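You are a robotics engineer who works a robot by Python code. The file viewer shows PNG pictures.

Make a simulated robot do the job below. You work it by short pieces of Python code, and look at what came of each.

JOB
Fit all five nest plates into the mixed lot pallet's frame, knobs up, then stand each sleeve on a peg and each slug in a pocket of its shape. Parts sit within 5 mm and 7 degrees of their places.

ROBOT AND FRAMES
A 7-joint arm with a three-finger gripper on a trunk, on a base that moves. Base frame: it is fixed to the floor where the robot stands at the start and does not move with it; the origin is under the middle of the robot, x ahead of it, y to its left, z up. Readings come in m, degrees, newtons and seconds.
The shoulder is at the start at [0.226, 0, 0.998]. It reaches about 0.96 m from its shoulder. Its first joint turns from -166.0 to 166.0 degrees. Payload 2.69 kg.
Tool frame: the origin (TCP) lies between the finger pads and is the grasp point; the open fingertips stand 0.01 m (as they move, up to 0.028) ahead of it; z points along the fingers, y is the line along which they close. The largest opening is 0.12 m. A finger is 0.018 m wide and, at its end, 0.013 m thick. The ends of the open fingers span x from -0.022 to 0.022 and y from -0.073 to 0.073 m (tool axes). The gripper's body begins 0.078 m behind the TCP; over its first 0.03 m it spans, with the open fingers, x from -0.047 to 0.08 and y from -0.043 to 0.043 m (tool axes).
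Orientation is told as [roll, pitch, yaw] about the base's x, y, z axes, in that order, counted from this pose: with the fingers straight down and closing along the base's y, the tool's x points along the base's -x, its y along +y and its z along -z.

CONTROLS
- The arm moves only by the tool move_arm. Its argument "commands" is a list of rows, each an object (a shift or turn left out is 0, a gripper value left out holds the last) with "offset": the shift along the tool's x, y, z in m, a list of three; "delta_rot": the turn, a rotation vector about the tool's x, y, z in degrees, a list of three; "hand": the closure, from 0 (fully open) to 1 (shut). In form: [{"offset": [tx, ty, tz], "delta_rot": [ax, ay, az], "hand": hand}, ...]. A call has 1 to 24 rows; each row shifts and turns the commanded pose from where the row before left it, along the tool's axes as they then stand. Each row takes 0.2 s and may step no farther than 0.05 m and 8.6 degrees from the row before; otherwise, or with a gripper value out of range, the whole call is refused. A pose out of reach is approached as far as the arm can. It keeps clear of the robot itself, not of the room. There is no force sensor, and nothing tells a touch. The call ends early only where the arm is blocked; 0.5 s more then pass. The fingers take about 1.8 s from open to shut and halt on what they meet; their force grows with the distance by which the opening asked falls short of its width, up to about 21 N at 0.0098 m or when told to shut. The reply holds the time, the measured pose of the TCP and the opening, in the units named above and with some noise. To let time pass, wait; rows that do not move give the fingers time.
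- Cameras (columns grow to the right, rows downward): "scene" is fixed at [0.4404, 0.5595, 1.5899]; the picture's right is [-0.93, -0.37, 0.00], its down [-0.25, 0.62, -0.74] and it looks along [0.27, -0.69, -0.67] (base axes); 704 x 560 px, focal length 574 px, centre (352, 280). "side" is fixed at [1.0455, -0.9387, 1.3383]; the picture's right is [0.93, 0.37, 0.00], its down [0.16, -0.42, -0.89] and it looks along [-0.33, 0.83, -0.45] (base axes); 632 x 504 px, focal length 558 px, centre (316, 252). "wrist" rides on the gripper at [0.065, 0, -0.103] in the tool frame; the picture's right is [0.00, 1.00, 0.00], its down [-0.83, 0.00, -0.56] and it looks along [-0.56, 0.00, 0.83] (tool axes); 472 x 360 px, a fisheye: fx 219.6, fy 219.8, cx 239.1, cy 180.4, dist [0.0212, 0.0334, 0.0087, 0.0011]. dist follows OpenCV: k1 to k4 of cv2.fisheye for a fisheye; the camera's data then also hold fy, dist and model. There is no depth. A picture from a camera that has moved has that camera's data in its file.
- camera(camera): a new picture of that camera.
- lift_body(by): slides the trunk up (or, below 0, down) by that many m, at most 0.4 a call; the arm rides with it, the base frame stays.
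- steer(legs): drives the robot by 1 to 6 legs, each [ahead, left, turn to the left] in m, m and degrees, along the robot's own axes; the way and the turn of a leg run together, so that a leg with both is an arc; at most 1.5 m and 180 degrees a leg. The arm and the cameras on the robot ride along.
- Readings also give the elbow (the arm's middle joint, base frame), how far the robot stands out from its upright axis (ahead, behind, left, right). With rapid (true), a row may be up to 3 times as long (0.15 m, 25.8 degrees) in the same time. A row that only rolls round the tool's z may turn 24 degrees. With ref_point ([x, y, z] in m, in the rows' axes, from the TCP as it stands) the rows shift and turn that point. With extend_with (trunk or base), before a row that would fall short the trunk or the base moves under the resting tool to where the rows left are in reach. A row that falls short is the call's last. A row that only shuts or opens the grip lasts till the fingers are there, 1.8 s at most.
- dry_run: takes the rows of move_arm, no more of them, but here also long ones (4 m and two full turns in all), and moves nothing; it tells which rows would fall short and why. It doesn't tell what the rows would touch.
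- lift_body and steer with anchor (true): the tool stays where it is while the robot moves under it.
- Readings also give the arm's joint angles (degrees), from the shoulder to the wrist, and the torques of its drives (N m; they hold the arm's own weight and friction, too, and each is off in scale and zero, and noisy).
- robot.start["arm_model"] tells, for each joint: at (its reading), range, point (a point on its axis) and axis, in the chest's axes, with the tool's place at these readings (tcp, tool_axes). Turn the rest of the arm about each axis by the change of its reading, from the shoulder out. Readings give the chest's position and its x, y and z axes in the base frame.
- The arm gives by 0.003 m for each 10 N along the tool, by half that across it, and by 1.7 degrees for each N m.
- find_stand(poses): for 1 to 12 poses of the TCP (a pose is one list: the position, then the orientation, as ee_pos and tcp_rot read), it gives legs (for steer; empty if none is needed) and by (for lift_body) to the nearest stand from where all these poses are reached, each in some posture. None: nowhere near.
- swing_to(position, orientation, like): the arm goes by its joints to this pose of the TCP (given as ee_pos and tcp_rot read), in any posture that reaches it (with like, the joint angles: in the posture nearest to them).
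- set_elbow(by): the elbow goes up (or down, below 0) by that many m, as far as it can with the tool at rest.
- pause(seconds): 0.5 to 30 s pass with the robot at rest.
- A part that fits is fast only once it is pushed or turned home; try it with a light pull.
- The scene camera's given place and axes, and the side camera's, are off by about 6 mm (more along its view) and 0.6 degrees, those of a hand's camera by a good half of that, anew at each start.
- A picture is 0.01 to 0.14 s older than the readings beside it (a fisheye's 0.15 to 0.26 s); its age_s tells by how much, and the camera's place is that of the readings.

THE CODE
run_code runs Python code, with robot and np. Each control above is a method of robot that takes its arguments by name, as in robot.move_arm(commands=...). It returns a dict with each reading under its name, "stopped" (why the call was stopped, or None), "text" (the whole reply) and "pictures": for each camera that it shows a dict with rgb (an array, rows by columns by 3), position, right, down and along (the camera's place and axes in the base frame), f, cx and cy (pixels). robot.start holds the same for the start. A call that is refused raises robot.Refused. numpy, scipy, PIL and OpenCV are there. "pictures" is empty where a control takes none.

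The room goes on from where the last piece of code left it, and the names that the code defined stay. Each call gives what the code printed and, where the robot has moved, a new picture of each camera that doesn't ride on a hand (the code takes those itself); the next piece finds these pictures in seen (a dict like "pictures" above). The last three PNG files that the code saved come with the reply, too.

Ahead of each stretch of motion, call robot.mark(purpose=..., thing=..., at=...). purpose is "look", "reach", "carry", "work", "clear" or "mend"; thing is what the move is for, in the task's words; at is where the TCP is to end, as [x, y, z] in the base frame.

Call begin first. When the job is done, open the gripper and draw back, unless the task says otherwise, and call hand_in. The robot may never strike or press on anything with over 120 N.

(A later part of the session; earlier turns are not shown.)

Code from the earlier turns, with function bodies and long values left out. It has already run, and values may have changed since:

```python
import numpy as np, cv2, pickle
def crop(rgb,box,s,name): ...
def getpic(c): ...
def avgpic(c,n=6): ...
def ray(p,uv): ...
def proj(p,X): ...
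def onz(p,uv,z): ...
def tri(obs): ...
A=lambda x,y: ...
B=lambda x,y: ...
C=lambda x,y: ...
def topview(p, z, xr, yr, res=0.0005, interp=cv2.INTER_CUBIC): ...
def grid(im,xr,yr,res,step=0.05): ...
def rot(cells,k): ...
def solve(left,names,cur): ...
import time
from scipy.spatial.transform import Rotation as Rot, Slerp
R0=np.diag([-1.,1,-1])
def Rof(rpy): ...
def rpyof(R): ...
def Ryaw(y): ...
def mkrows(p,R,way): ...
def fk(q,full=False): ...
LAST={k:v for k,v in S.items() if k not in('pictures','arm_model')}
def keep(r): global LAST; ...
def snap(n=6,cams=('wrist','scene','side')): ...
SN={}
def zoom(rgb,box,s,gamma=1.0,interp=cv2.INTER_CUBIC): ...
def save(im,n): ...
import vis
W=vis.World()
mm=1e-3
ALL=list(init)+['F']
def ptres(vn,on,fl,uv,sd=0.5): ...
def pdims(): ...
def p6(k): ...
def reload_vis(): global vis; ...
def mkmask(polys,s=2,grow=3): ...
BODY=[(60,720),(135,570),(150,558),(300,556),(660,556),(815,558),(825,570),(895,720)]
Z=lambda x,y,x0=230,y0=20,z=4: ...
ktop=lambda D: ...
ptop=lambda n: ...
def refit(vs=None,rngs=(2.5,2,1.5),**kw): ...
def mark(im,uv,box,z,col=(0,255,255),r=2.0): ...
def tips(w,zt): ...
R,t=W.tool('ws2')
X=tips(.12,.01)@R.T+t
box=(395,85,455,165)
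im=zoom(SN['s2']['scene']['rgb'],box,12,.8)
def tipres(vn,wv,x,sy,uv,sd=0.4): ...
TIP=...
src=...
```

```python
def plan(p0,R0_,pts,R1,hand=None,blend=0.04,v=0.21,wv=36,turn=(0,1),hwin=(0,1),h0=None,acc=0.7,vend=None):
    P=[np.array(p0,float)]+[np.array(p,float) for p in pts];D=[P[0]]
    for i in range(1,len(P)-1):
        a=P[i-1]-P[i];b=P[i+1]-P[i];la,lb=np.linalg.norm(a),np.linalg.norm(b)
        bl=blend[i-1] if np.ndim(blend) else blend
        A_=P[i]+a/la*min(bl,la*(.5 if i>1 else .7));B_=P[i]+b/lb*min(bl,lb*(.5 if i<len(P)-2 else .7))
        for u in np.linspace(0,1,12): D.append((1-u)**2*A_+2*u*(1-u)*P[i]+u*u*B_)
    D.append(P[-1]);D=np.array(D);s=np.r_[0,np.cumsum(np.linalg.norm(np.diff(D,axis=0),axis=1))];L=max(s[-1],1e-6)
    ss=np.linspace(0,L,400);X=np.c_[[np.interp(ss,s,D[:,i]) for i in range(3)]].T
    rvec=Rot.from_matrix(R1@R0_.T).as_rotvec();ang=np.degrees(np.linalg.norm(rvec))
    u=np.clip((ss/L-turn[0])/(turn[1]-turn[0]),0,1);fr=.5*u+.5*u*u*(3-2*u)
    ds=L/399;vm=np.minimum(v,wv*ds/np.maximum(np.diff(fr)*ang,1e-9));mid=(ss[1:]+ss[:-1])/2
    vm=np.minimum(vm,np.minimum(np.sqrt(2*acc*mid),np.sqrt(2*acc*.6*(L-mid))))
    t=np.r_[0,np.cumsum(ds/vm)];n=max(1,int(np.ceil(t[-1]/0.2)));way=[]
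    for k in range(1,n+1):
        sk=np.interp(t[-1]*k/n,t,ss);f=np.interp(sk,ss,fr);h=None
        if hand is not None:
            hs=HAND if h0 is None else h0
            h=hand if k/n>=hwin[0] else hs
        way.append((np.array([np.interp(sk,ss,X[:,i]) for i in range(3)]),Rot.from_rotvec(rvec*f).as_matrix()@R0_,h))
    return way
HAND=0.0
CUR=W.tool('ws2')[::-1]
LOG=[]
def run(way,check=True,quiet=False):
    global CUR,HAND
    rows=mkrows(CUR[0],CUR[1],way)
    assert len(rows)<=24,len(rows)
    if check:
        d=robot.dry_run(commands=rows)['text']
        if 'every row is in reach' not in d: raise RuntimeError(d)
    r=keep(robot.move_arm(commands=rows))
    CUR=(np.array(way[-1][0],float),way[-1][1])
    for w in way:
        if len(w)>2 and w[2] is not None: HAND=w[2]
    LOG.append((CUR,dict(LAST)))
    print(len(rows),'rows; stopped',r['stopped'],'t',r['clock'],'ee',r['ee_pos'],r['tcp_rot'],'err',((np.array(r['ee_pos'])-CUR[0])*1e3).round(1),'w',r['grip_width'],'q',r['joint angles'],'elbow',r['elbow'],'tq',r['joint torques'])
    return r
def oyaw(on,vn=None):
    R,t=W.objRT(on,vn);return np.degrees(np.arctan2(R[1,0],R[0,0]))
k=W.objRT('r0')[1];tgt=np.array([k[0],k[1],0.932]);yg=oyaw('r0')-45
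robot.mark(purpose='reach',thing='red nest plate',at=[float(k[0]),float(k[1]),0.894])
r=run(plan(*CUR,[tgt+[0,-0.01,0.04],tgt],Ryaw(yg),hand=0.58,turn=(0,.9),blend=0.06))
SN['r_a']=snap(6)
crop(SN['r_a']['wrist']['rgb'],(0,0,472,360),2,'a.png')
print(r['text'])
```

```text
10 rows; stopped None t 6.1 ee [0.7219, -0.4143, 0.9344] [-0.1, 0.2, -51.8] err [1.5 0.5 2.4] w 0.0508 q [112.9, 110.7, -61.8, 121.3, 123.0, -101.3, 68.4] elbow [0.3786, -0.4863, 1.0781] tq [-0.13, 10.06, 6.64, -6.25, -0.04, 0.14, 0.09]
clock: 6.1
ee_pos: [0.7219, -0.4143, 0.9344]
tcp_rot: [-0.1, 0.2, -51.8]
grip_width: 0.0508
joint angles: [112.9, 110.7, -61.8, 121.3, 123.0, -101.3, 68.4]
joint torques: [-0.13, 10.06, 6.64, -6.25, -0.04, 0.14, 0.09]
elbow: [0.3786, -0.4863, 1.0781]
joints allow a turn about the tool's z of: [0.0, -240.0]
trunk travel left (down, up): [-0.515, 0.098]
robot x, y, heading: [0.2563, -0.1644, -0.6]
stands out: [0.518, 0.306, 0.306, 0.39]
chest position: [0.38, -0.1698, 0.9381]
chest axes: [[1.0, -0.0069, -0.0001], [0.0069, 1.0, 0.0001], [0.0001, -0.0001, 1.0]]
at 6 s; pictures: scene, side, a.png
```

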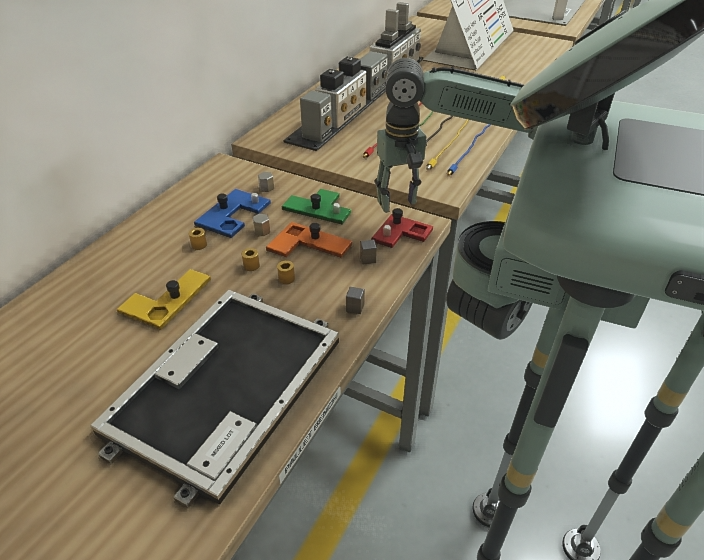

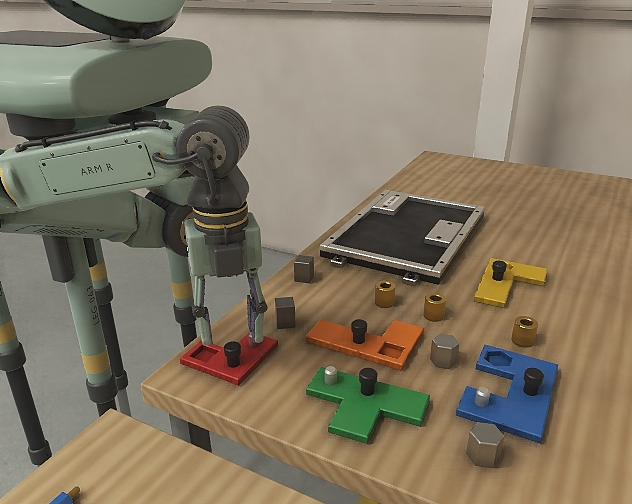

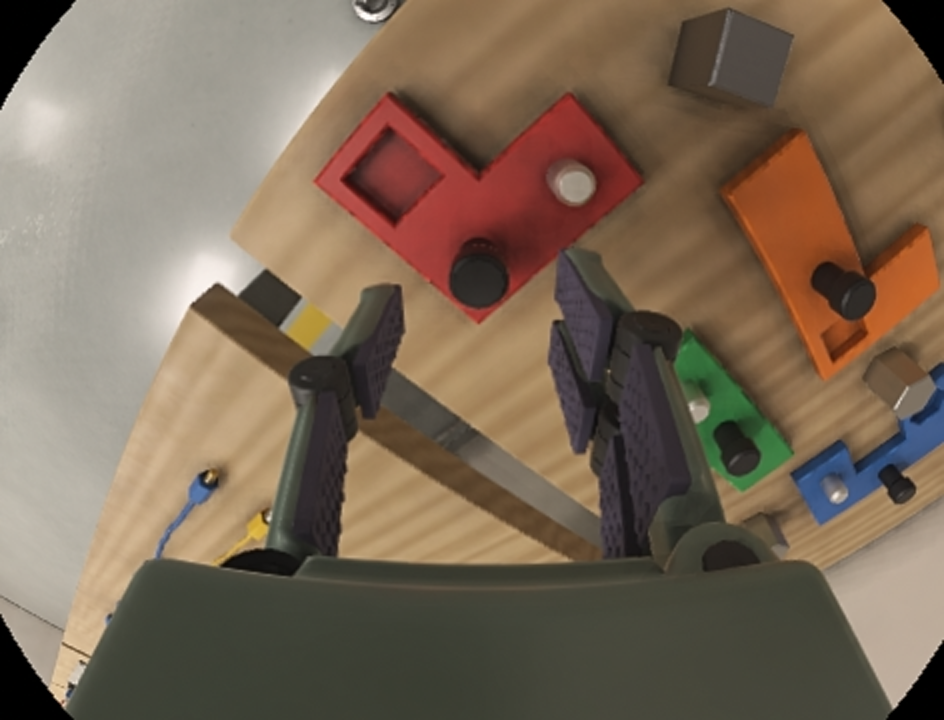

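```python
M_50=mkmask([BODY,[(400,285),(405,330),(378,415),(358,420),(345,450),(338,555),(220,565),(265,545),(297,405),(288,375),(300,358),(335,350),(362,290)],[(560,250),(598,250),(632,312),(670,315),(684,335),(678,370),(725,520),(760,535),(778,562),(598,562),(600,475),(590,450),(575,452),(548,360),(552,322),(562,320),(555,290)]])
STATE={n:n for n in ALL}   # current object states
def active(): return list(STATE.values())
def addview(name,mask,objs=None,rngs=(6,4,2.5,1.5),sn=None):
    sn=sn or SN[name];vn='w'+name
    W.view(vn,'wrist',sn['wrist'],objs or active(),mask)
    for rng in rngs:
        W.measure(vn,rng);W.solve(free=lambda k:isinstance(k,tuple) and k[0]==vn,keys=[k for k in W.obs if k[0]==vn],c=rng/3)
    return vn
vn=addview('r_a',M_50);print(p6(vn));refit([vn],rngs=(2,1.5));W.stats([vn]);pdims()
for k in['wrist',vn,'r0','F']:print(k,p6(k),np.round([W.err.get((k,i),0)*1e3 for i in range(3)],1))
def toolinfo(vn):
    R,t=W.tool(vn);print('tool',(t*1e3).round(1),rpyof(R).round(2),'vs CUR',((t-CUR[0])*1e3).round(1),(rpyof(R)-rpyof(CUR[1])).round(2))
toolinfo(vn)
save(W.draw(vn,(140,0,472,290),4),'a.png')
```

```text
[ 0.3  -1.54  0.66 -0.15  0.09 -0.24]
wr_a r0:274/0.22 g0:118/0.15 o0:183/0.14 b0:128/0.13 hex1:16/0.20 hex2:38/0.24 sq1:48/0.18
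p=49.99(0.14) g=0.75(0.08) tp=11.14(0.18) rb=1.16(0.22) hr=11.03(0.08) hz0=16.87(0.37) hz1=29.85(0.31) hrb=2.01(0.51) sr=8.35(0.11) pr=7.62(0.11) ph=20.22(0.55) prb=2.76(0.88) hexp=33.82(0.45) sqp=30.49(0.20) pd=5.00(0.00) slr=15.98(0.13) slh=32.85(0.23) srb=0.24(0.30) sli=8.25(0.19) hexs=31.88(0.23) hexh=34.95(0.32) sqs=27.93(0.21) sqh=38.56(0.29) grb=0.65(0.31) e=0.60(0.20) eb=-0.65(0.21) ww=15.77(0.32) wh=10.42(0.41) frb=0.97(0.58) bx=108.36(0.33) by=130.06(0.40) br=3.50(0.12) br2=3.91(0.19) bh=0.85(0.25) bb=37.16(0.28) zt=847.50(0.96) fb=14.72(0.49) a_y=-0.79(3.07) a_b=-0.40(2.43) a_o=0.04(0.82) a_r=-0.18(0.59) bo=-0.27(0.27) bo2=-0.50(0.34) fw=60.42(0.29) fz=9.97(0.67) fx=0.42(0.11) {'scene': np.float64(-0.02), 'side': np.float64(0.02), 'wrist': np.float64(0.01)}
wrist [ 2.51 -0.64 -0.86 -0.07  0.13 -0.05] [0.5 0.4 0.8]
wr_a [ 0.2  -0.98  0.32 -0.08  0.05 -0.15] [0.5 0.5 0.5]
r0 [ 720.28 -414.11    0.     -6.61    0.      0.  ] [0.5 0.6 0. ]
F [840.86  95.89   0.    -6.37   0.     0.  ] [1.1 1.6 0. ]
tool [ 721.7 -415.1  934.4] [ -0.1    0.27 -51.61] vs CUR [ 1.4 -0.3  2.4] [-0.1   0.27  0.07]
at 6 s; pictures: a.png
```

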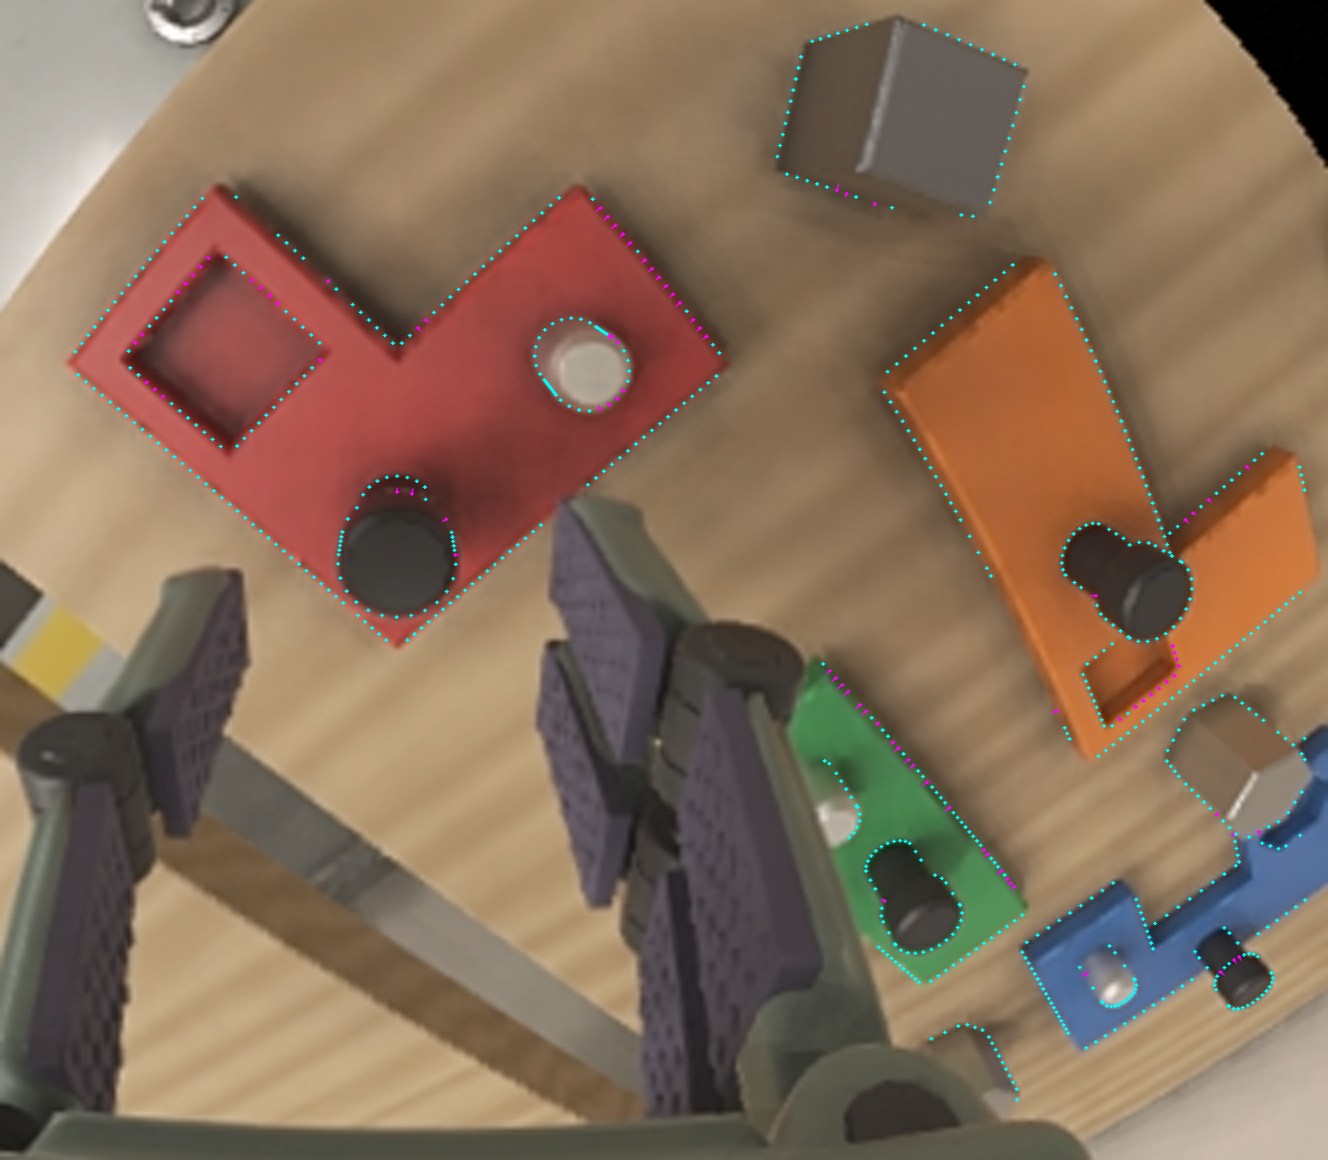

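```python
def sync(vn):
    global CUR
    R,t=W.tool(vn);CUR=(t,R)
sync(vn)
k=W.objRT('r0')[1];g=np.array([k[0],k[1],W.v['zt']+0.0465]);Rg=Ryaw(oyaw('r0')-45)
way=plan(*CUR,[g],Rg,v=0.1);way+=[(g,Rg,None),(g,Rg,1.0)]
r=run(way)
SN['r_g']=snap(6)
crop(SN['r_g']['wrist']['rgb'],(0,0,472,360),2,'a.png')
save(zoom(SN['r_g']['side']['rgb'],(170,270,300,395),7,0.7),'b.png')
```

```text
5 rows; stopped None t 7.9 ee [0.7197, -0.4138, 0.8915] [0.3, -0.4, -51.7] err [-0.6  0.3 -2.5] w 0.0208 q [114.1, 107.7, -65.7, 126.3, 118.5, -97.3, 69.4] elbow [0.3715, -0.4906, 1.0623] tq [-0.3, 11.39, 6.69, -5.31, -0.07, 0.1, -0.02]
at 8 s; pictures: scene, side, a.png, b.png
```

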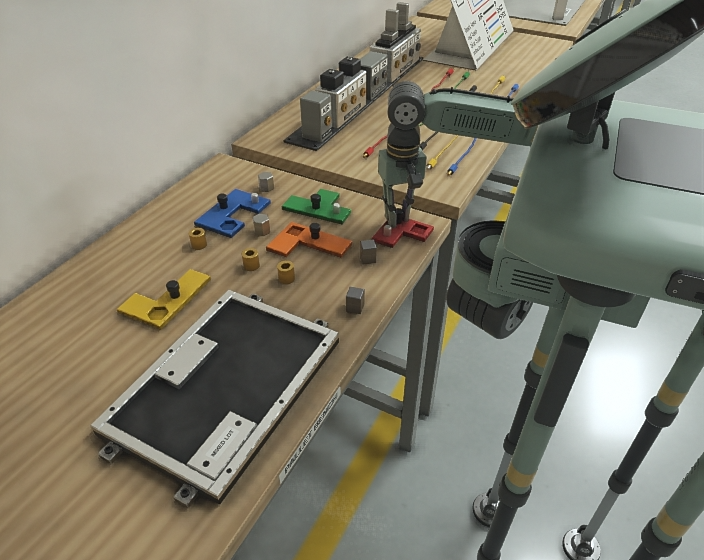

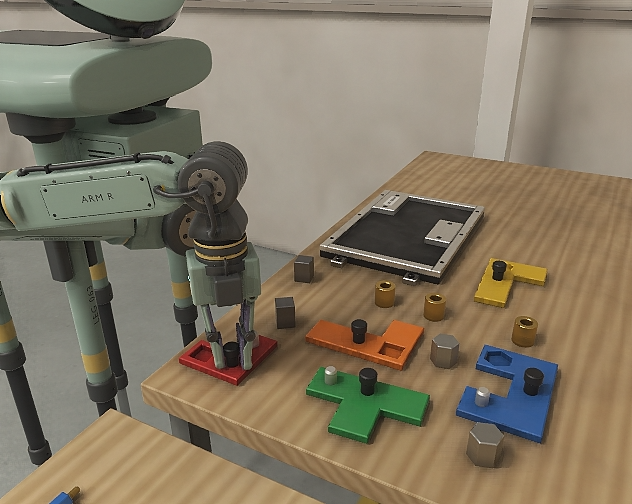

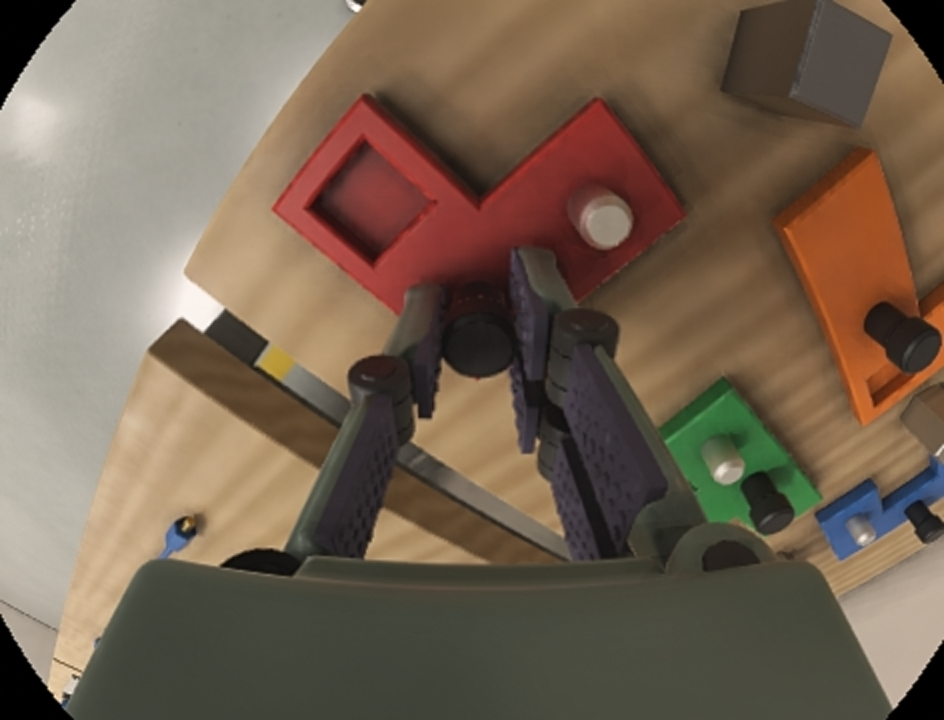

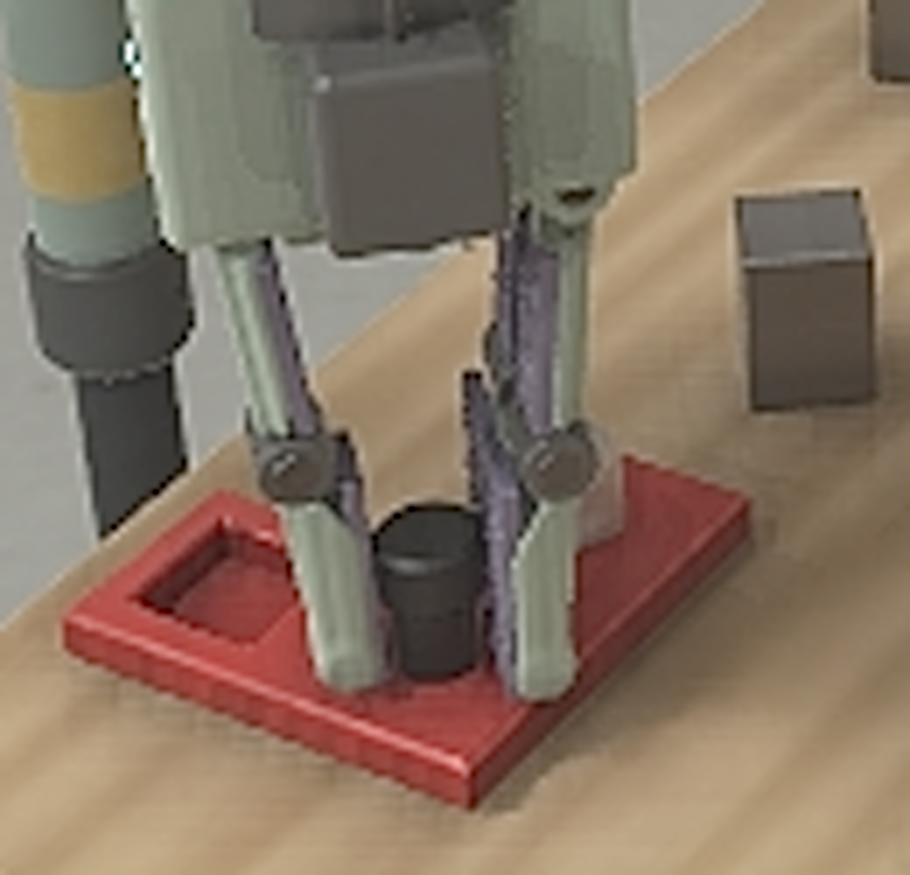

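```python
# restore the true commanded pose: replay the last relative move from the earlier commanded pose
Rs,ts=Ryaw(0),None
c0p,c0R=LOG[0][0]; sR,sp=W.tool('wr_a')
CUR=(c0p+c0R@(sR.T@(CUR[0]-sp)),c0R@sR.T@CUR[1]);print(CUR[0],rpyof(CUR[1]))
M_21=mkmask([BODY,[(440,283),(447,300),(442,360),(434,418),(415,418),(400,450),(368,555),(220,565),(283,548),(352,405),(347,375),(360,357),(385,352),(405,290)],[(510,247),(552,250),(578,308),(608,312),(620,335),(615,362),(700,520),(760,535),(778,562),(568,562),(538,470),(535,452),(520,452),(508,370),(515,330),(508,290)]])
def newstate(base,name,vn=None,parent=None,sd=(.004,.004,.003,.1,.05,.05),pose=None,zref=None):
    t=W.objs[STATE[base]]['t']
    if pose is None: R,p=W.objRT(STATE[base],vn)
    else: R,p=pose
    if parent=='hand':
        A_,b=W.tool(vn);A_=A_@R0;R,p=A_.T@R,A_.T@(p-b)
    elif parent:
        A_,b=W.objRT(parent,vn);R,p=A_.T@R,A_.T@(p-b)
    z=R[:,2];ax=np.cross([0,0,1],z);tilt=ax/max(np.linalg.norm(ax),1e-9)*np.arccos(np.clip(z[2],-1,1));Ry=vis.rv(tilt).T@R
    p=np.array(p,float)
    if zref: p[2]-=sum(k*W.v[z_] for z_,k in zref.items())
    v=[*p,np.arctan2(Ry[1,0],Ry[0,0]),tilt[0],tilt[1]]
    v=[0 if (s==0 and i!=3 and i>=2) else x for i,(x,s) in enumerate(zip(v,sd))]
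    sd=list(sd)
    if t=='sl': sd[3]=0
    W.obj(name,t,v,sd,parent,zref);STATE[base]=name
def fitview(vn,objs=(),rngs=(5,3.5,2.5,1.5,1.5)):
    for rng in rngs:
        W.measure(vn,rng);W.solve(free=lambda k:isinstance(k,tuple) and (k[0]==vn or k[0] in objs),keys=[k for k in W.obs if k[0]==vn or k[1] in objs],c=rng/3)
newstate('r0','r_t',sd=(.003,.003,.0003,.05,.005,.005),zref={'zt':1})
vn='wr_g';W.view(vn,'wrist',SN['r_g']['wrist'],active(),M_21);fitview(vn,['r_t'])
refit([vn],rngs=(1.5,));W.stats([vn]);pdims();toolinfo(vn);print(p6('r0'),p6('r_t'))
newstate('r0','r_h0',vn,'hand');print('in hand',p6('r_h0'))
save(W.draw(vn,(120,0,472,290),4),'a.png')
```

```text
[ 0.71910194 -0.41390158  0.89161128] [  0.10375926  -0.26574347 -51.68470323]
wr_g r_t:244/0.25 g0:143/0.20 o0:183/0.16 b0:101/0.12 hex2:19/0.10 sq1:38/0.07
p=49.93(0.13) g=0.69(0.06) tp=11.35(0.16) rb=1.30(0.20) hr=11.05(0.07) hz0=16.51(0.32) hz1=29.99(0.27) hrb=2.36(0.46) sr=8.48(0.09) pr=7.78(0.08) ph=20.20(0.46) prb=3.15(0.77) hexp=33.84(0.45) sqp=30.46(0.17) pd=5.00(0.00) slr=16.02(0.12) slh=32.95(0.22) srb=0.30(0.30) sli=8.25(0.19) hexs=31.92(0.22) hexh=35.09(0.30) sqs=28.00(0.19) sqh=38.60(0.26) grb=0.73(0.29) e=0.60(0.19) eb=-0.66(0.21) ww=15.80(0.32) wh=10.54(0.40) frb=0.95(0.58) bx=108.25(0.31) by=129.92(0.39) br=3.50(0.12) br2=3.87(0.19) bh=0.79(0.25) bb=37.14(0.28) zt=847.91(0.91) fb=14.72(0.49) a_y=-0.74(3.09) a_b=-0.42(2.43) a_o=0.07(0.77) a_r=-0.41(0.53) bo=-0.22(0.27) bo2=-0.45(0.34) fw=60.32(0.28) fz=9.97(0.67) fx=0.43(0.11) {'scene': np.float64(-0.05), 'side': np.float64(-0.02), 'wrist': np.float64(-0.01)}
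tool [ 719.2 -414.6  891.8] [  0.31  -0.35 -51.52] vs CUR [ 0.1 -0.7  0.2] [ 0.21 -0.08  0.16]
[ 720.43 -414.3     0.     -6.61    0.      0.  ] [ 719.27 -414.84    0.15   -7.26    0.22   -0.15]
in hand [ -0.06  -0.35 -43.75  44.26  -0.06   0.43]
at 8 s; pictures: a.png
```

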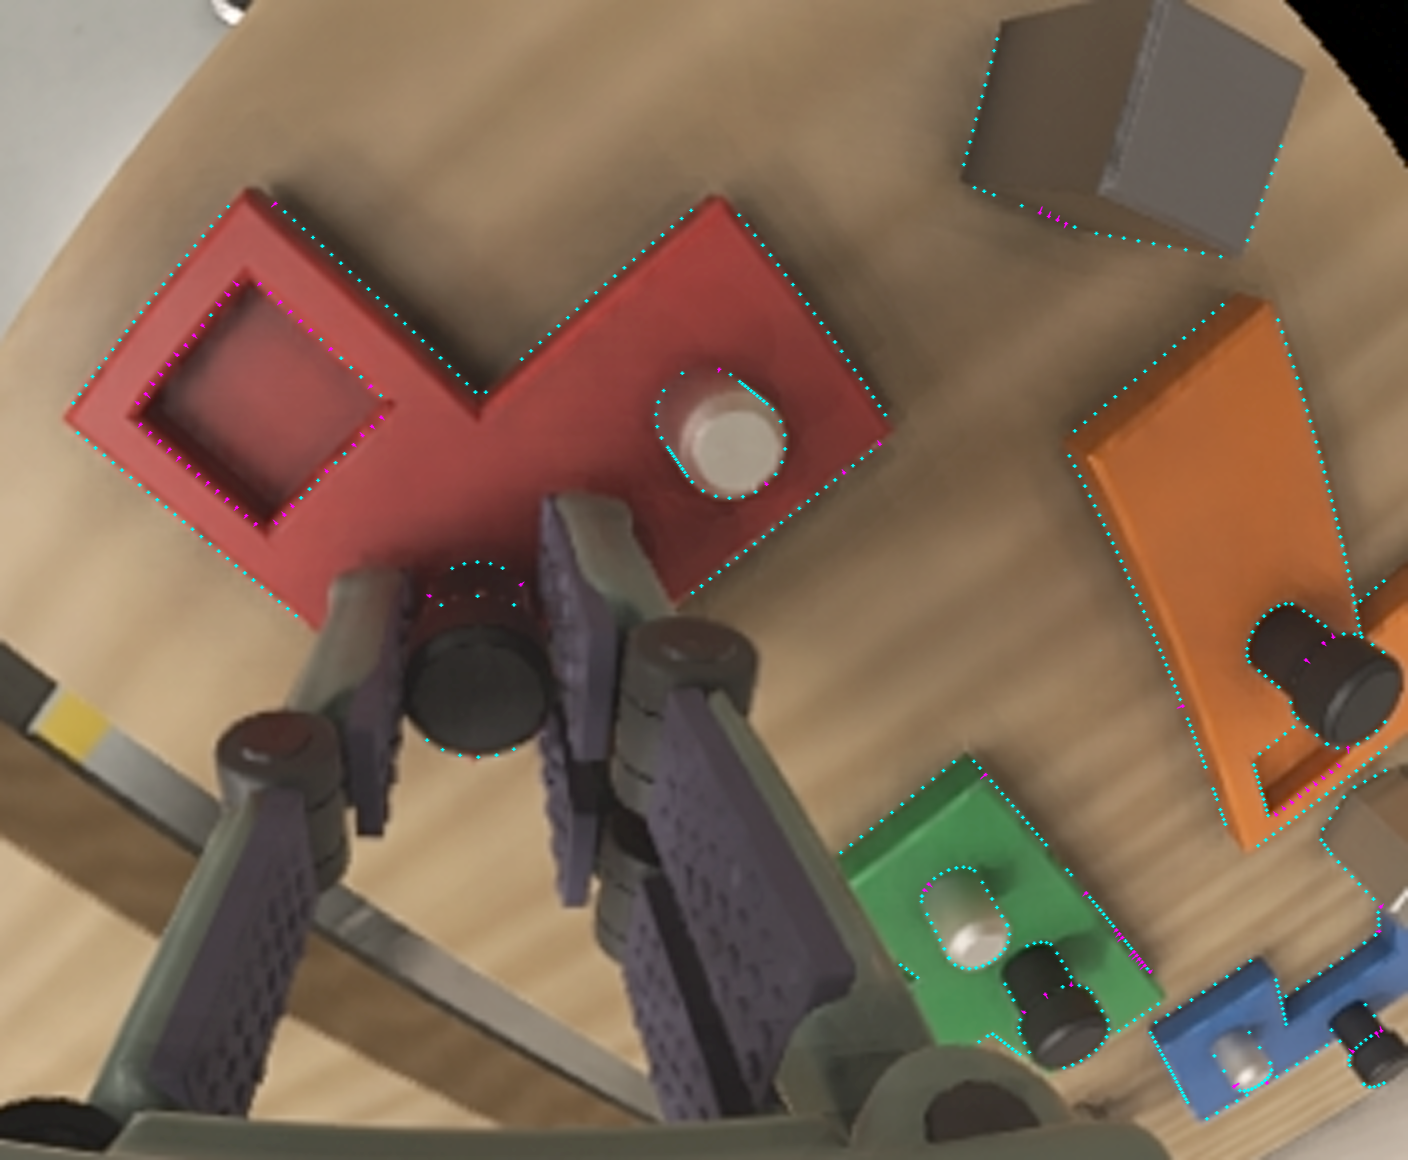

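```python
SOL={'b':(1,1,0),'g':(0,2,3),'y':(1,2,5),'o':(0,2,2),'r':(1,0,4)}
def Rz(a): return vis.rv([0,0,np.radians(a)])
def slot(n,h=0,d=(0,0,0)):
    k,R_,C_=SOL[n];A_,b=W.objRT('F');p=W.v['p']
    return A_@Rz(90*k+d[2]),b+A_@np.array([(1.5-R_)*p+d[0],(2.5-C_)*p+d[1],h])
def toolfor(hname,R,t):
    Rh,th=vis.poseRT(W.get(hname));A_=R@Rh.T
    return t-A_@th,A_@R0
def hold(way,n): return way+[(way[-1][0],way[-1][1],None)]*n
tp_,tR=toolfor('r_h0',*slot('r',0.019));print(tp_,rpyof(tR))
robot.mark(purpose='carry',thing='red nest plate',at=[float(v) for v in toolfor('r_h0',*slot('r',0))[0]])
zc=0.968
way=plan(*CUR,[[*CUR[0][:2],zc],[*tp_[:2],zc],tp_],tR,blend=[0.045,0.035],turn=(.08,.92))
r=run(hold(way,2))
SN['r_c']=snap(6)
crop(SN['r_c']['wrist']['rgb'],(0,0,472,360),2,'a.png')
```

```text
[0.90675359 0.01243428 0.92538992] [ 0.06497682 -0.42674731 39.35863046]
20 rows; stopped None t 12.0 ee [0.9085, 0.0131, 0.9262] [0.2, -0.6, 39.1] err [1.7 0.7 0.8] w 0.0217 q [32.3, 112.8, -74.8, 100.7, 115.4, -98.9, 34.1] elbow [0.7749, -0.3207, 1.0887] tq [0.77, 13.88, 7.3, -5.4, -0.53, 0.07, 0.1]
at 12 s; pictures: scene, side, a.png
```

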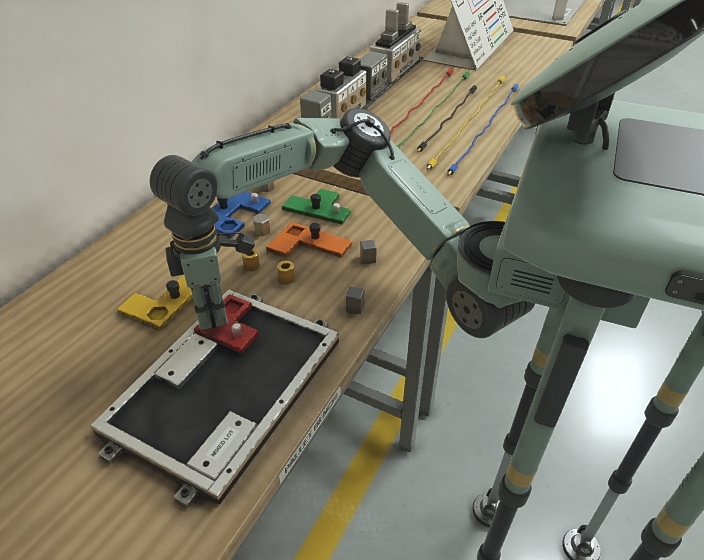

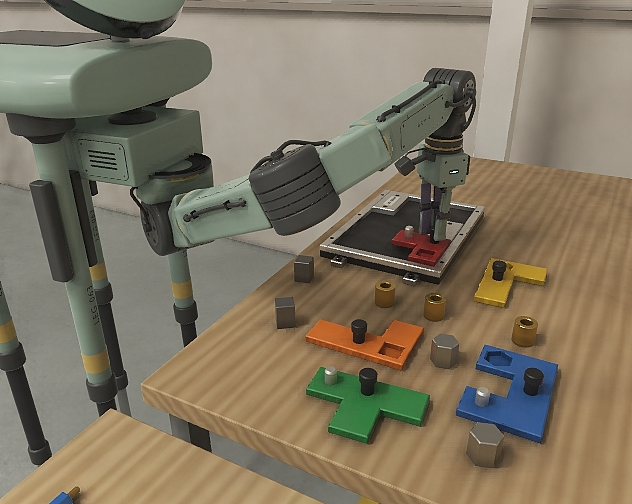

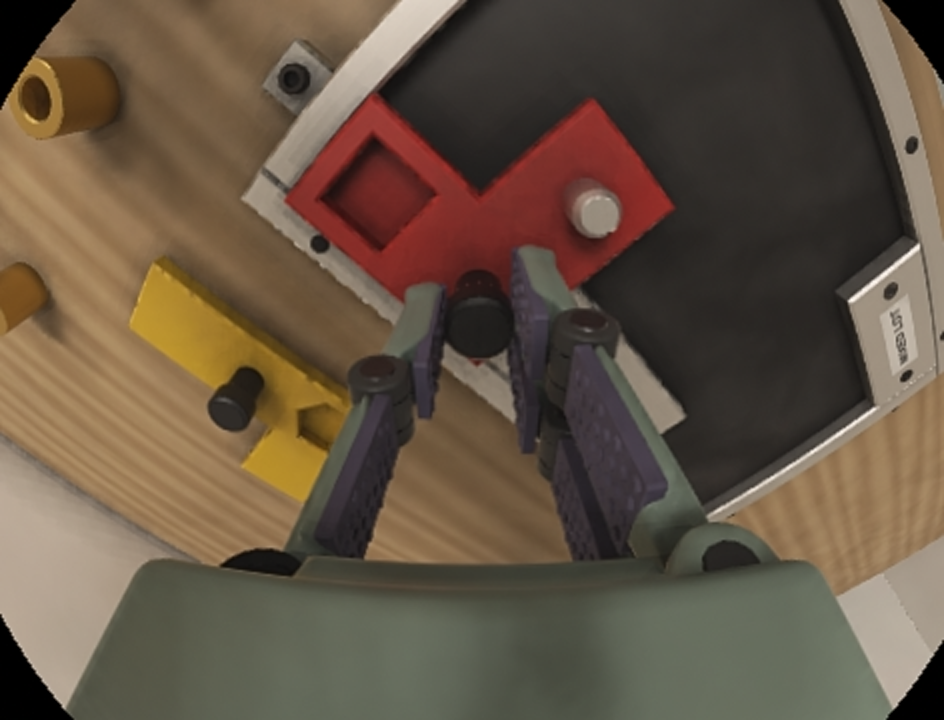

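```python
vn='wr_c'
newstate('r0','r_h1','wr_g','hand',sd=(.01,.01,.02,.2,.2,.2))
W.view(vn,'wrist',SN['r_c']['wrist'],active(),M_21)
W.views[vn]['skip']={'r_h1'};fitview(vn);W.views[vn]['skip']=set()
H2=lambda x,y:((x+.5)/2-.5,(y+.5)/2-.5)
cor=lambda x,y:(lambda D:(x*D['p']-np.sign(x)*D['g'],y*D['p']-np.sign(y)*D['g'],D['tp']-.0005))
W.extra=[ptres(vn,'r_h1',ktop,H2(479,326),.5),ptres(vn,'r_h1',ptop('r'),H2(598,213),.5),ptres(vn,'r_h1',cor(-1.5,-.5),H2(286,200),.5),ptres(vn,'r_h1',cor(.5,1.5),H2(675,208),.5)]
W.solve(free=lambda k:isinstance(k,tuple) and k[0]=='r_h1',keys=[],iters=4);W.extra=list(TIP);print(p6('r_h1'))
fitview(vn,['r_h1']);print(p6('r_h0'),p6('r_h1'));toolinfo(vn);W.stats([vn])
def relslot(n,hname,vn):
    R,t=W.objRT(hname,vn);A_,b=slot(n);F,_=W.objRT('F')
    d=F.T@(t-b);e=Rot.from_matrix(F.T@R@A_.T@F).as_rotvec(degrees=True)
    print('rel slot (frame axes) mm',(d*1e3).round(2),'rot',e.round(2));return d,e
relslot('r','r_h1',vn)
save(W.draw(vn,(100,0,472,290),3.6),'a.png')
save(zoom(SN['r_c']['side']['rgb'],(370,190,480,290),9,0.7),'b.png')
save(zoom(SN['r_c']['scene']['rgb'],(170,270,290,380),8,0.7),'c.png')
```

```text
[  0.74   0.   -55.5   43.97   0.28  -1.97]
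[ -0.06  -0.35 -43.75  44.26  -0.06   0.43] [ -0.11  -0.77 -53.64  43.82  -0.03  -0.14]
tool [908.2  10.6 926. ] [ 0.1  -0.53 39.46] vs CUR [ 1.5 -1.8  0.6] [ 0.04 -0.11  0.1 ]
wr_c r_h1:240/0.20 y0:168/0.24 sl1:16/0.12 sl2:24/0.26 F:206/0.16
rel slot (frame axes) mm [ 2.03 -1.79  9.7 ] rot [ 0.53 -0.42 -0.33]
at 12 s; pictures: a.png, b.png, c.png
```

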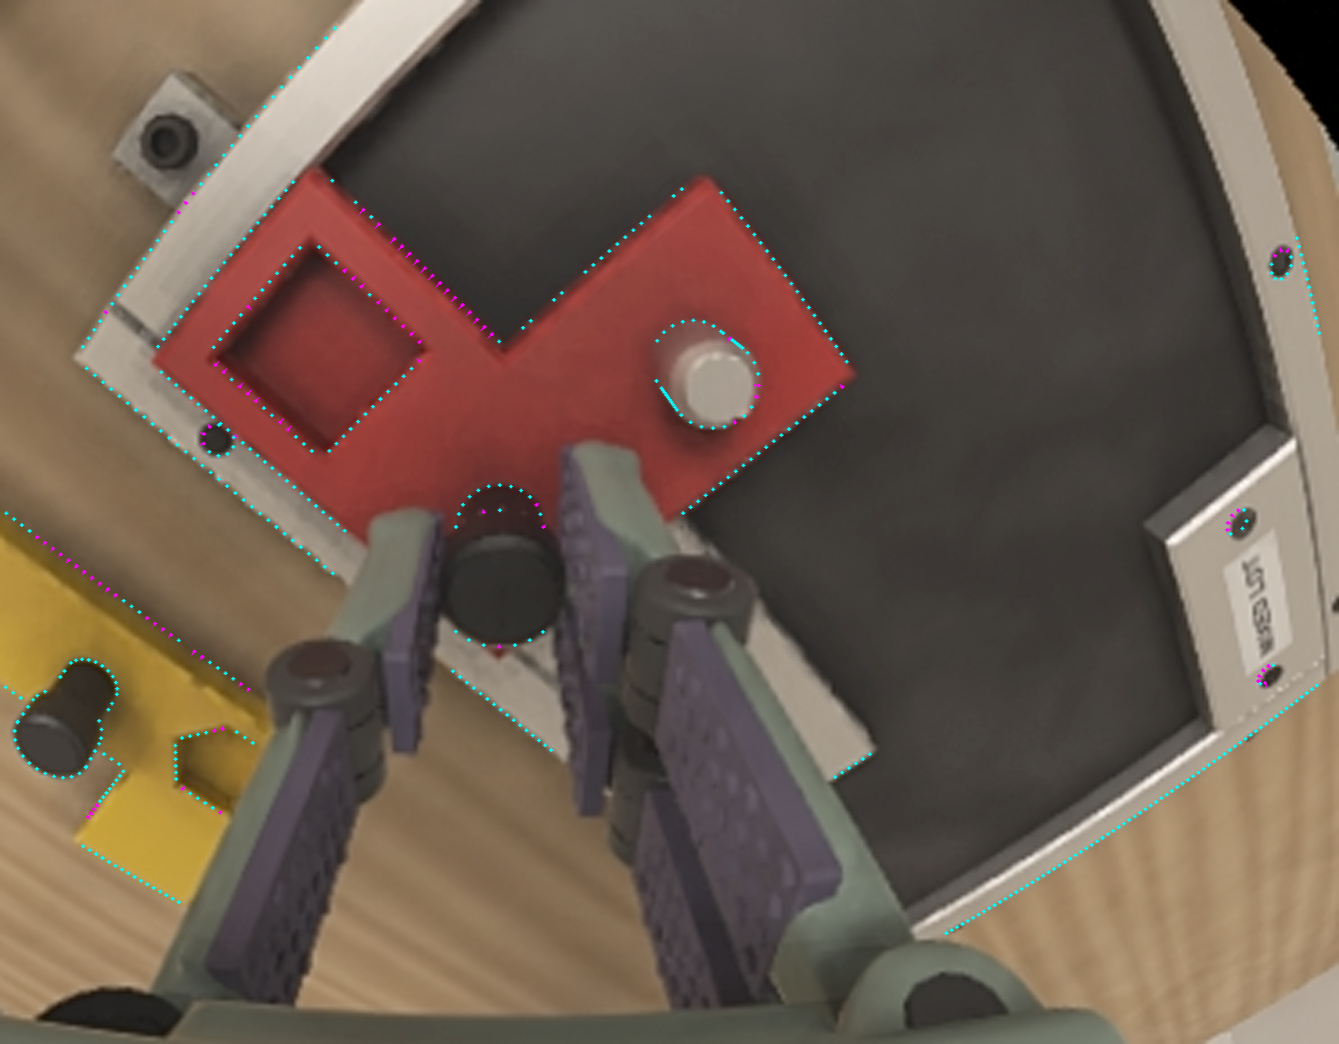

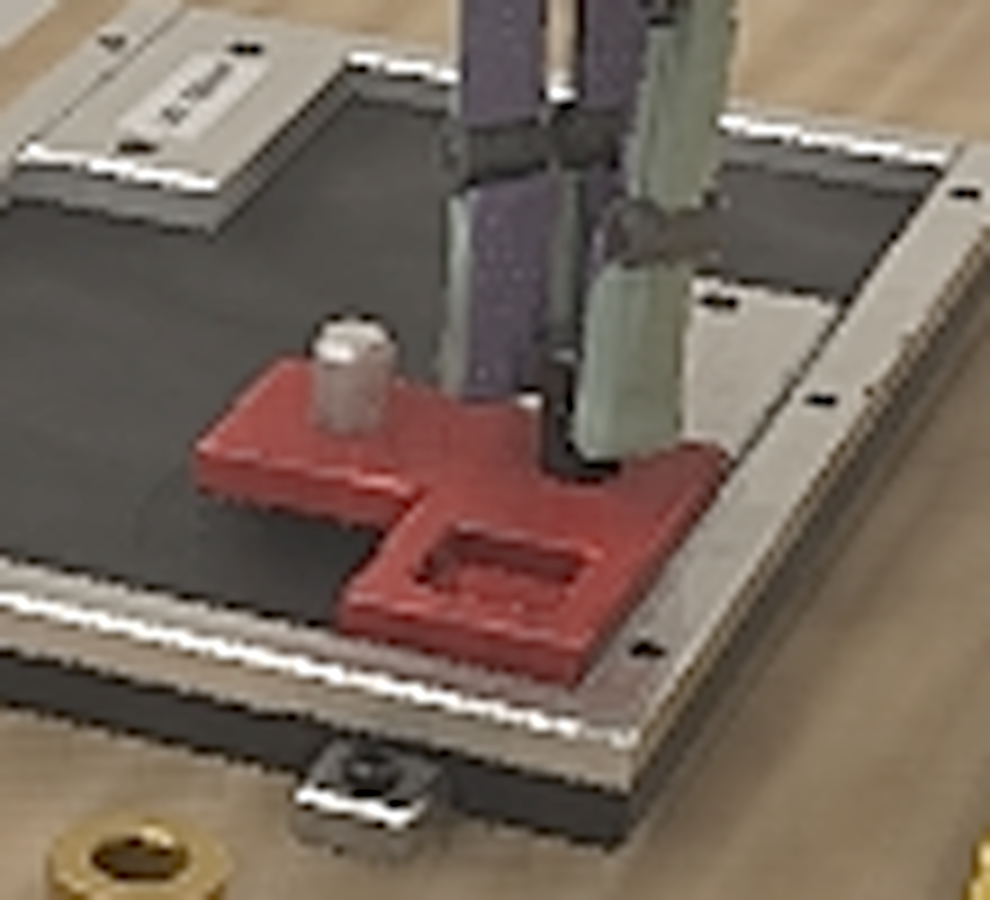

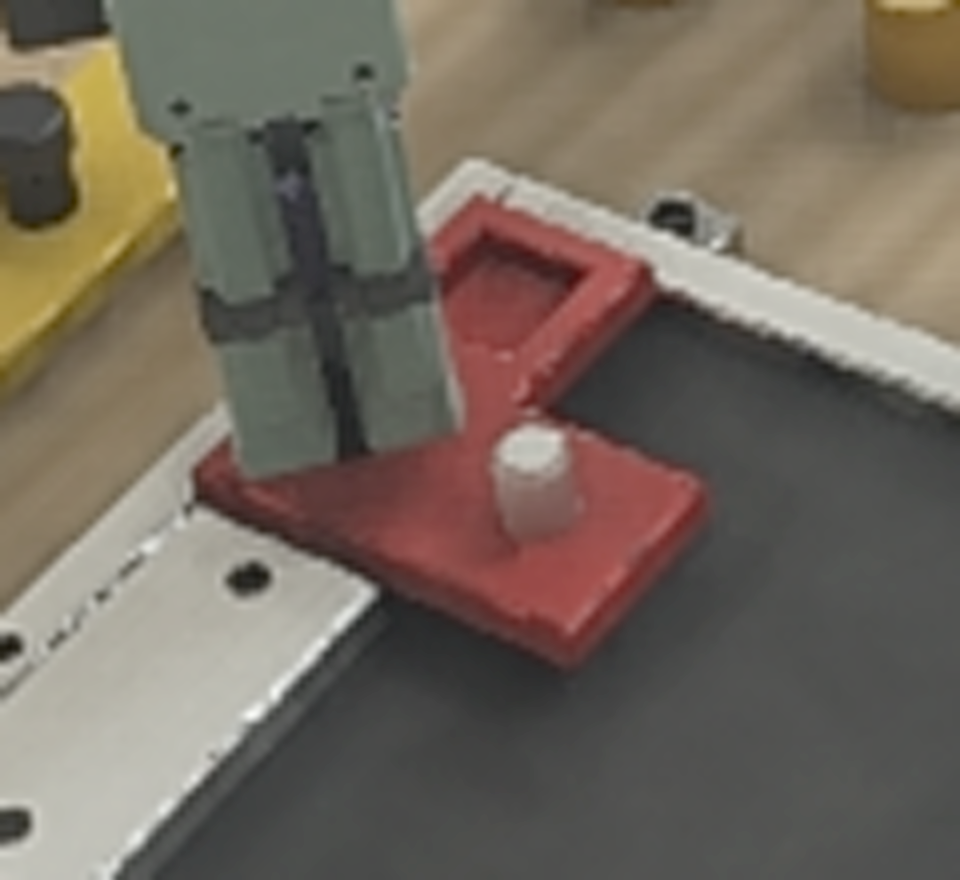

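```python
old=src[src.index("                I=[];U=[];Z=[]"):src.index("                if q[1]=='slug':")]
new='''                for sub in('','T','B'):
                  if sub and q[1]!='inner': continue
                  I=[];U=[];Z=[]
                  for i in range(len(P)):
                    m=max(2,int((Ln[i]-0.005)/step)+1);u=np.linspace(0.0025/Ln[i],1-0.0025/Ln[i],m)
                    xy=P[i]+d[i]*Ln[i]*u[:,None];vv=c-np.c_[xy,0*u+q[4]];hn=vv[:,:2]@n[i]
                    wpx=(q[4]-q[3])*hn/np.hypot(hn,vv[:,2])/np.linalg.norm(vv,axis=1)*fpx
                    if q[0]=='pocket': z=1
                    elif q[1]=='inner':
                        if face[i]!=bool(sub): continue
                        z=0 if sub=='B' else 1
                        if sub: u=u[wpx>2.5]
                    else:
                        z=0 if face[i] else 1
                        if face[i] and q[1]!='slug': u=u[(wpx>2.5)|(wpx<.5)]
                    m=len(u);I+=[i]*m;U+=list(u);Z+=[z]*m
                  if I: plan.append((k,'h',np.array(I),np.array(U),np.array(Z),sub))
'''
src=src.replace(old,new).replace("def samples(t,D,c,plan=None,step=0.003):","def samples(t,D,c,plan=None,step=0.003,fpx=220):").replace("if plan is None else 0)","if plan is None else 0,fpx=V['pic']['f'])")
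src=src.replace("I,U,Z=pl[2:];P=q[2]\n            if q[0]=='prism': rb=q[5];P=offs(P,-rb)","I,U,Z,sub=pl[2:];P=q[2];tag+=sub\n            if q[0]=='prism' and not sub: rb=q[5];P=offs(P,-rb)\n            if sub=='T': P=offs(P,-D['ft'])")
src=src.replace("            if q[0]=='pocket': O[:,2]=0","            if q[0]=='pocket': O[:,2]=0\n            if sub=='T': X[:,2]-=D['ft'];O[:,2]=0\n            if sub=='B': O[:,2]=0")
src=src.replace("        X=2*p+D['e']+D['ww'];Y=3*p+D['e']+D['ww'];h=D['wh']\n","        X=2*p+D['e']+D['ww'];Y=3*p+D['e']+D['ww'];h=D['wh'];D['ft']\n")
src=src.replace("flat=np.isin(tags,['pocket','bore','bolt'])","flat=np.isin(tags,['pocket','bore','bolt','innerT','innerB'])").replace("np.isin(tags,['inner','outer','bolt'])","np.isin(tags,['inner','outer','bolt','innerT'])")
src=src.replace("TW={'peg':.4,","TW={'innerT':.4,'innerB':.4,'peg':.4,")
reload_vis();W.dim('ft',.3*mm,.3*mm)
def armmask(pic,sn,toolvn=None):
    H_,W_=pic['rgb'].shape[:2];m=np.zeros((H_,W_),np.uint8);R,t=(sn['R'],sn['p']) if toolvn is None else W.tool(toolvn);w=sn['w']
    def hull(X):
        uv=proj(pic,X);cv2.fillConvexPoly(m,cv2.convexHull(np.clip(uv,-3000,3000).round().astype(np.int32)),1)
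    box=lambda a,b,c:np.array([(x,y,z) for x in a for y in b for z in c])@R.T+t
    hull(box((-.023,.023),(w/2-.001,w/2+.016),(.029,-.025)));hull(box((-.010,.010),(-w/2+.001,-w/2-.016),(.029,-.025)))
    hull(box((-.025,.025),(-w/2-.025,w/2+.025),(-.015,-.08)));hull(box((-.055,.055),(-.05,.05),(-.075,-.29)));hull(box((.03,.1),(-.025,.025),(-.08,-.14)))
    sph=np.array([(x,y,z) for x in(-1,0,1) for y in(-1,0,1) for z in(-1,0,1) if(x,y,z)!=(0,0,0)],float);sph/=np.linalg.norm(sph,axis=1,keepdims=True)
    wr=t-R[:,2]*.235;el=np.array(sn['r']['elbow']);sh=np.array(sn['r']['chest position'])+[.1,0,0]
    hull(np.vstack([wr+.065*sph,el+.085*sph]));hull(np.vstack([sh+.08*sph,el+.085*sph]))
    return cv2.dilate(m,np.ones((3,3),np.uint8))>0
def addfixed(name,objs=None,skip=()):
    out=[]
    for c in('scene','side'):
        v=c+'_'+name;W.view(v,c,SN[name][c],objs or active());W.views[v]['toolview']='w'+name;W.views[v]['skip']=set(skip)
        W.views[v]['mask']=armmask(W.pic(v),SN[name],'w'+name);out.append(v)
    return out
fv=addfixed('r_c',skip=[o for o in active() if o not in('r_h1','F')])
t0=time.time();refit(rngs=(2.5,2,1.5));print(time.time()-t0);W.stats();pdims();print({k:(round(W.v[k],4),round(W.err[k],4)) for k in['wf','wfy','wcx','wcy','wk']})
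print(p6('wrist'),p6('F'),p6('r_h1'));toolinfo(vn);relslot('r','r_h1',vn)
save(W.draw(vn,(100,0,472,290),3.6),'a.png');save(W.draw(fv[1],(310,180,500,295),7),'b.png');save(W.draw(fv[0],(85,280,345,510),5),'c.png')
```

```text
7.998519659042358
scene0 r0:131/0.12 g0:115/0.12 o0:145/0.14 b0:150/0.12 y0:139/0.17 sl1:52/0.17 sl2:52/0.14 sl3:52/0.10 hex1:35/0.11 hex2:35/0.18 sq1:38/0.17 sq2:38/0.15 F:676/0.17
side0 r0:199/0.14 g0:179/0.11 o0:191/0.20 b0:252/0.13 y0:126/0.23 sl1:56/0.11 sl2:56/0.15 sl3:54/0.14 hex1:45/0.15 hex2:41/0.12 sq1:42/0.15 sq2:42/0.11 F:561/0.21
ws0 r0:147/0.20 g0:49/0.18 o0:41/0.24 sl3:35/0.15 sq1:38/0.11 sq2:15/0.06 F:134/0.33
ws1 r0:154/0.19 g0:116/0.18 b0:100/0.11 y0:72/0.14 hex1:35/0.14 hex2:12/0.14 sq1:38/0.06 sq2:34/0.12 F:107/0.11
ws2 r0:167/0.16 g0:114/0.14 o0:5/0.15 b0:29/0.18 y0:86/0.29 sl2:32/0.19 sl3:36/0.13 hex1:11/0.18 hex2:4/0.03 sq1:42/0.08 sq2:13/0.06 F:47/0.13
wr_a r0:241/0.21 g0:99/0.13 o0:181/0.13 b0:128/0.13 hex1:16/0.14 hex2:38/0.19 sq1:47/0.16
wr_g r_t:244/0.28 g0:103/0.16 o0:179/0.16 b0:102/0.14 hex2:19/0.13 sq1:38/0.06
wr_c r_h1:245/0.21 y0:159/0.20 sl1:17/0.06 sl2:26/0.14 F:509/0.37
scene_r_c r_h1:113/0.32 F:576/0.19
side_r_c r_h1:103/0.19 F:293/0.19
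p=50.09(0.08) g=0.73(0.06) tp=11.14(0.15) rb=1.38(0.19) hr=11.00(0.07) hz0=16.63(0.31) hz1=30.11(0.26) hrb=2.37(0.45) sr=8.36(0.08) pr=7.76(0.07) ph=20.35(0.44) prb=3.30(0.74) hexp=33.81(0.37) sqp=30.49(0.13) pd=5.00(0.00) slr=15.92(0.10) slh=32.83(0.21) srb=0.23(0.28) sli=8.28(0.18) hexs=31.75(0.21) hexh=34.98(0.29) sqs=27.91(0.18) sqh=38.49(0.25) grb=0.62(0.29) e=0.30(0.15) eb=-0.12(0.13) ww=16.19(0.19) wh=9.60(0.15) frb=1.49(0.30) bx=108.57(0.19) by=130.33(0.23) br=3.56(0.08) br2=4.07(0.12) bh=1.14(0.16) bb=37.12(0.18) zt=847.52(0.84) fb=15.35(0.23) a_y=-0.90(2.36) a_b=-0.70(2.45) a_o=0.06(0.77) a_r=-0.17(0.43) bo=-0.06(0.18) bo2=-0.03(0.23) fw=60.41(0.26) fz=9.95(0.67) fx=0.41(0.11) ft=0.92(0.23) {'scene': np.float64(0.04), 'side': np.float64(0.08), 'wrist': np.float64(0.05)}
{'wf': (np.float64(-0.0001), np.float64(0.0016)), 'wfy': (np.float64(-0.0016), np.float64(0.0007)), 'wcx': (np.float64(-0.5409), np.float64(0.3554)), 'wcy': (np.float64(-0.8463), np.float64(0.3384)), 'wk': (np.float64(-0.0013), np.float64(0.0011))}
[ 2.43 -0.39 -0.67  0.13 -0.04 -0.1 ] [841.13  96.61   0.    -6.34   0.     0.  ] [ -0.09  -0.71 -54.09  43.81  -0.16   0.26]
tool [908.6  12.2 925.4] [ 0.1  -0.55 39.44] vs CUR [ 1.9 -0.3 -0. ] [ 0.04 -0.12  0.08]
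rel slot (frame axes) mm [ 2.   -1.44  8.41] rot [ 0.16 -0.25 -0.41]
at 12 s; pictures: a.png, b.png, c.png
```

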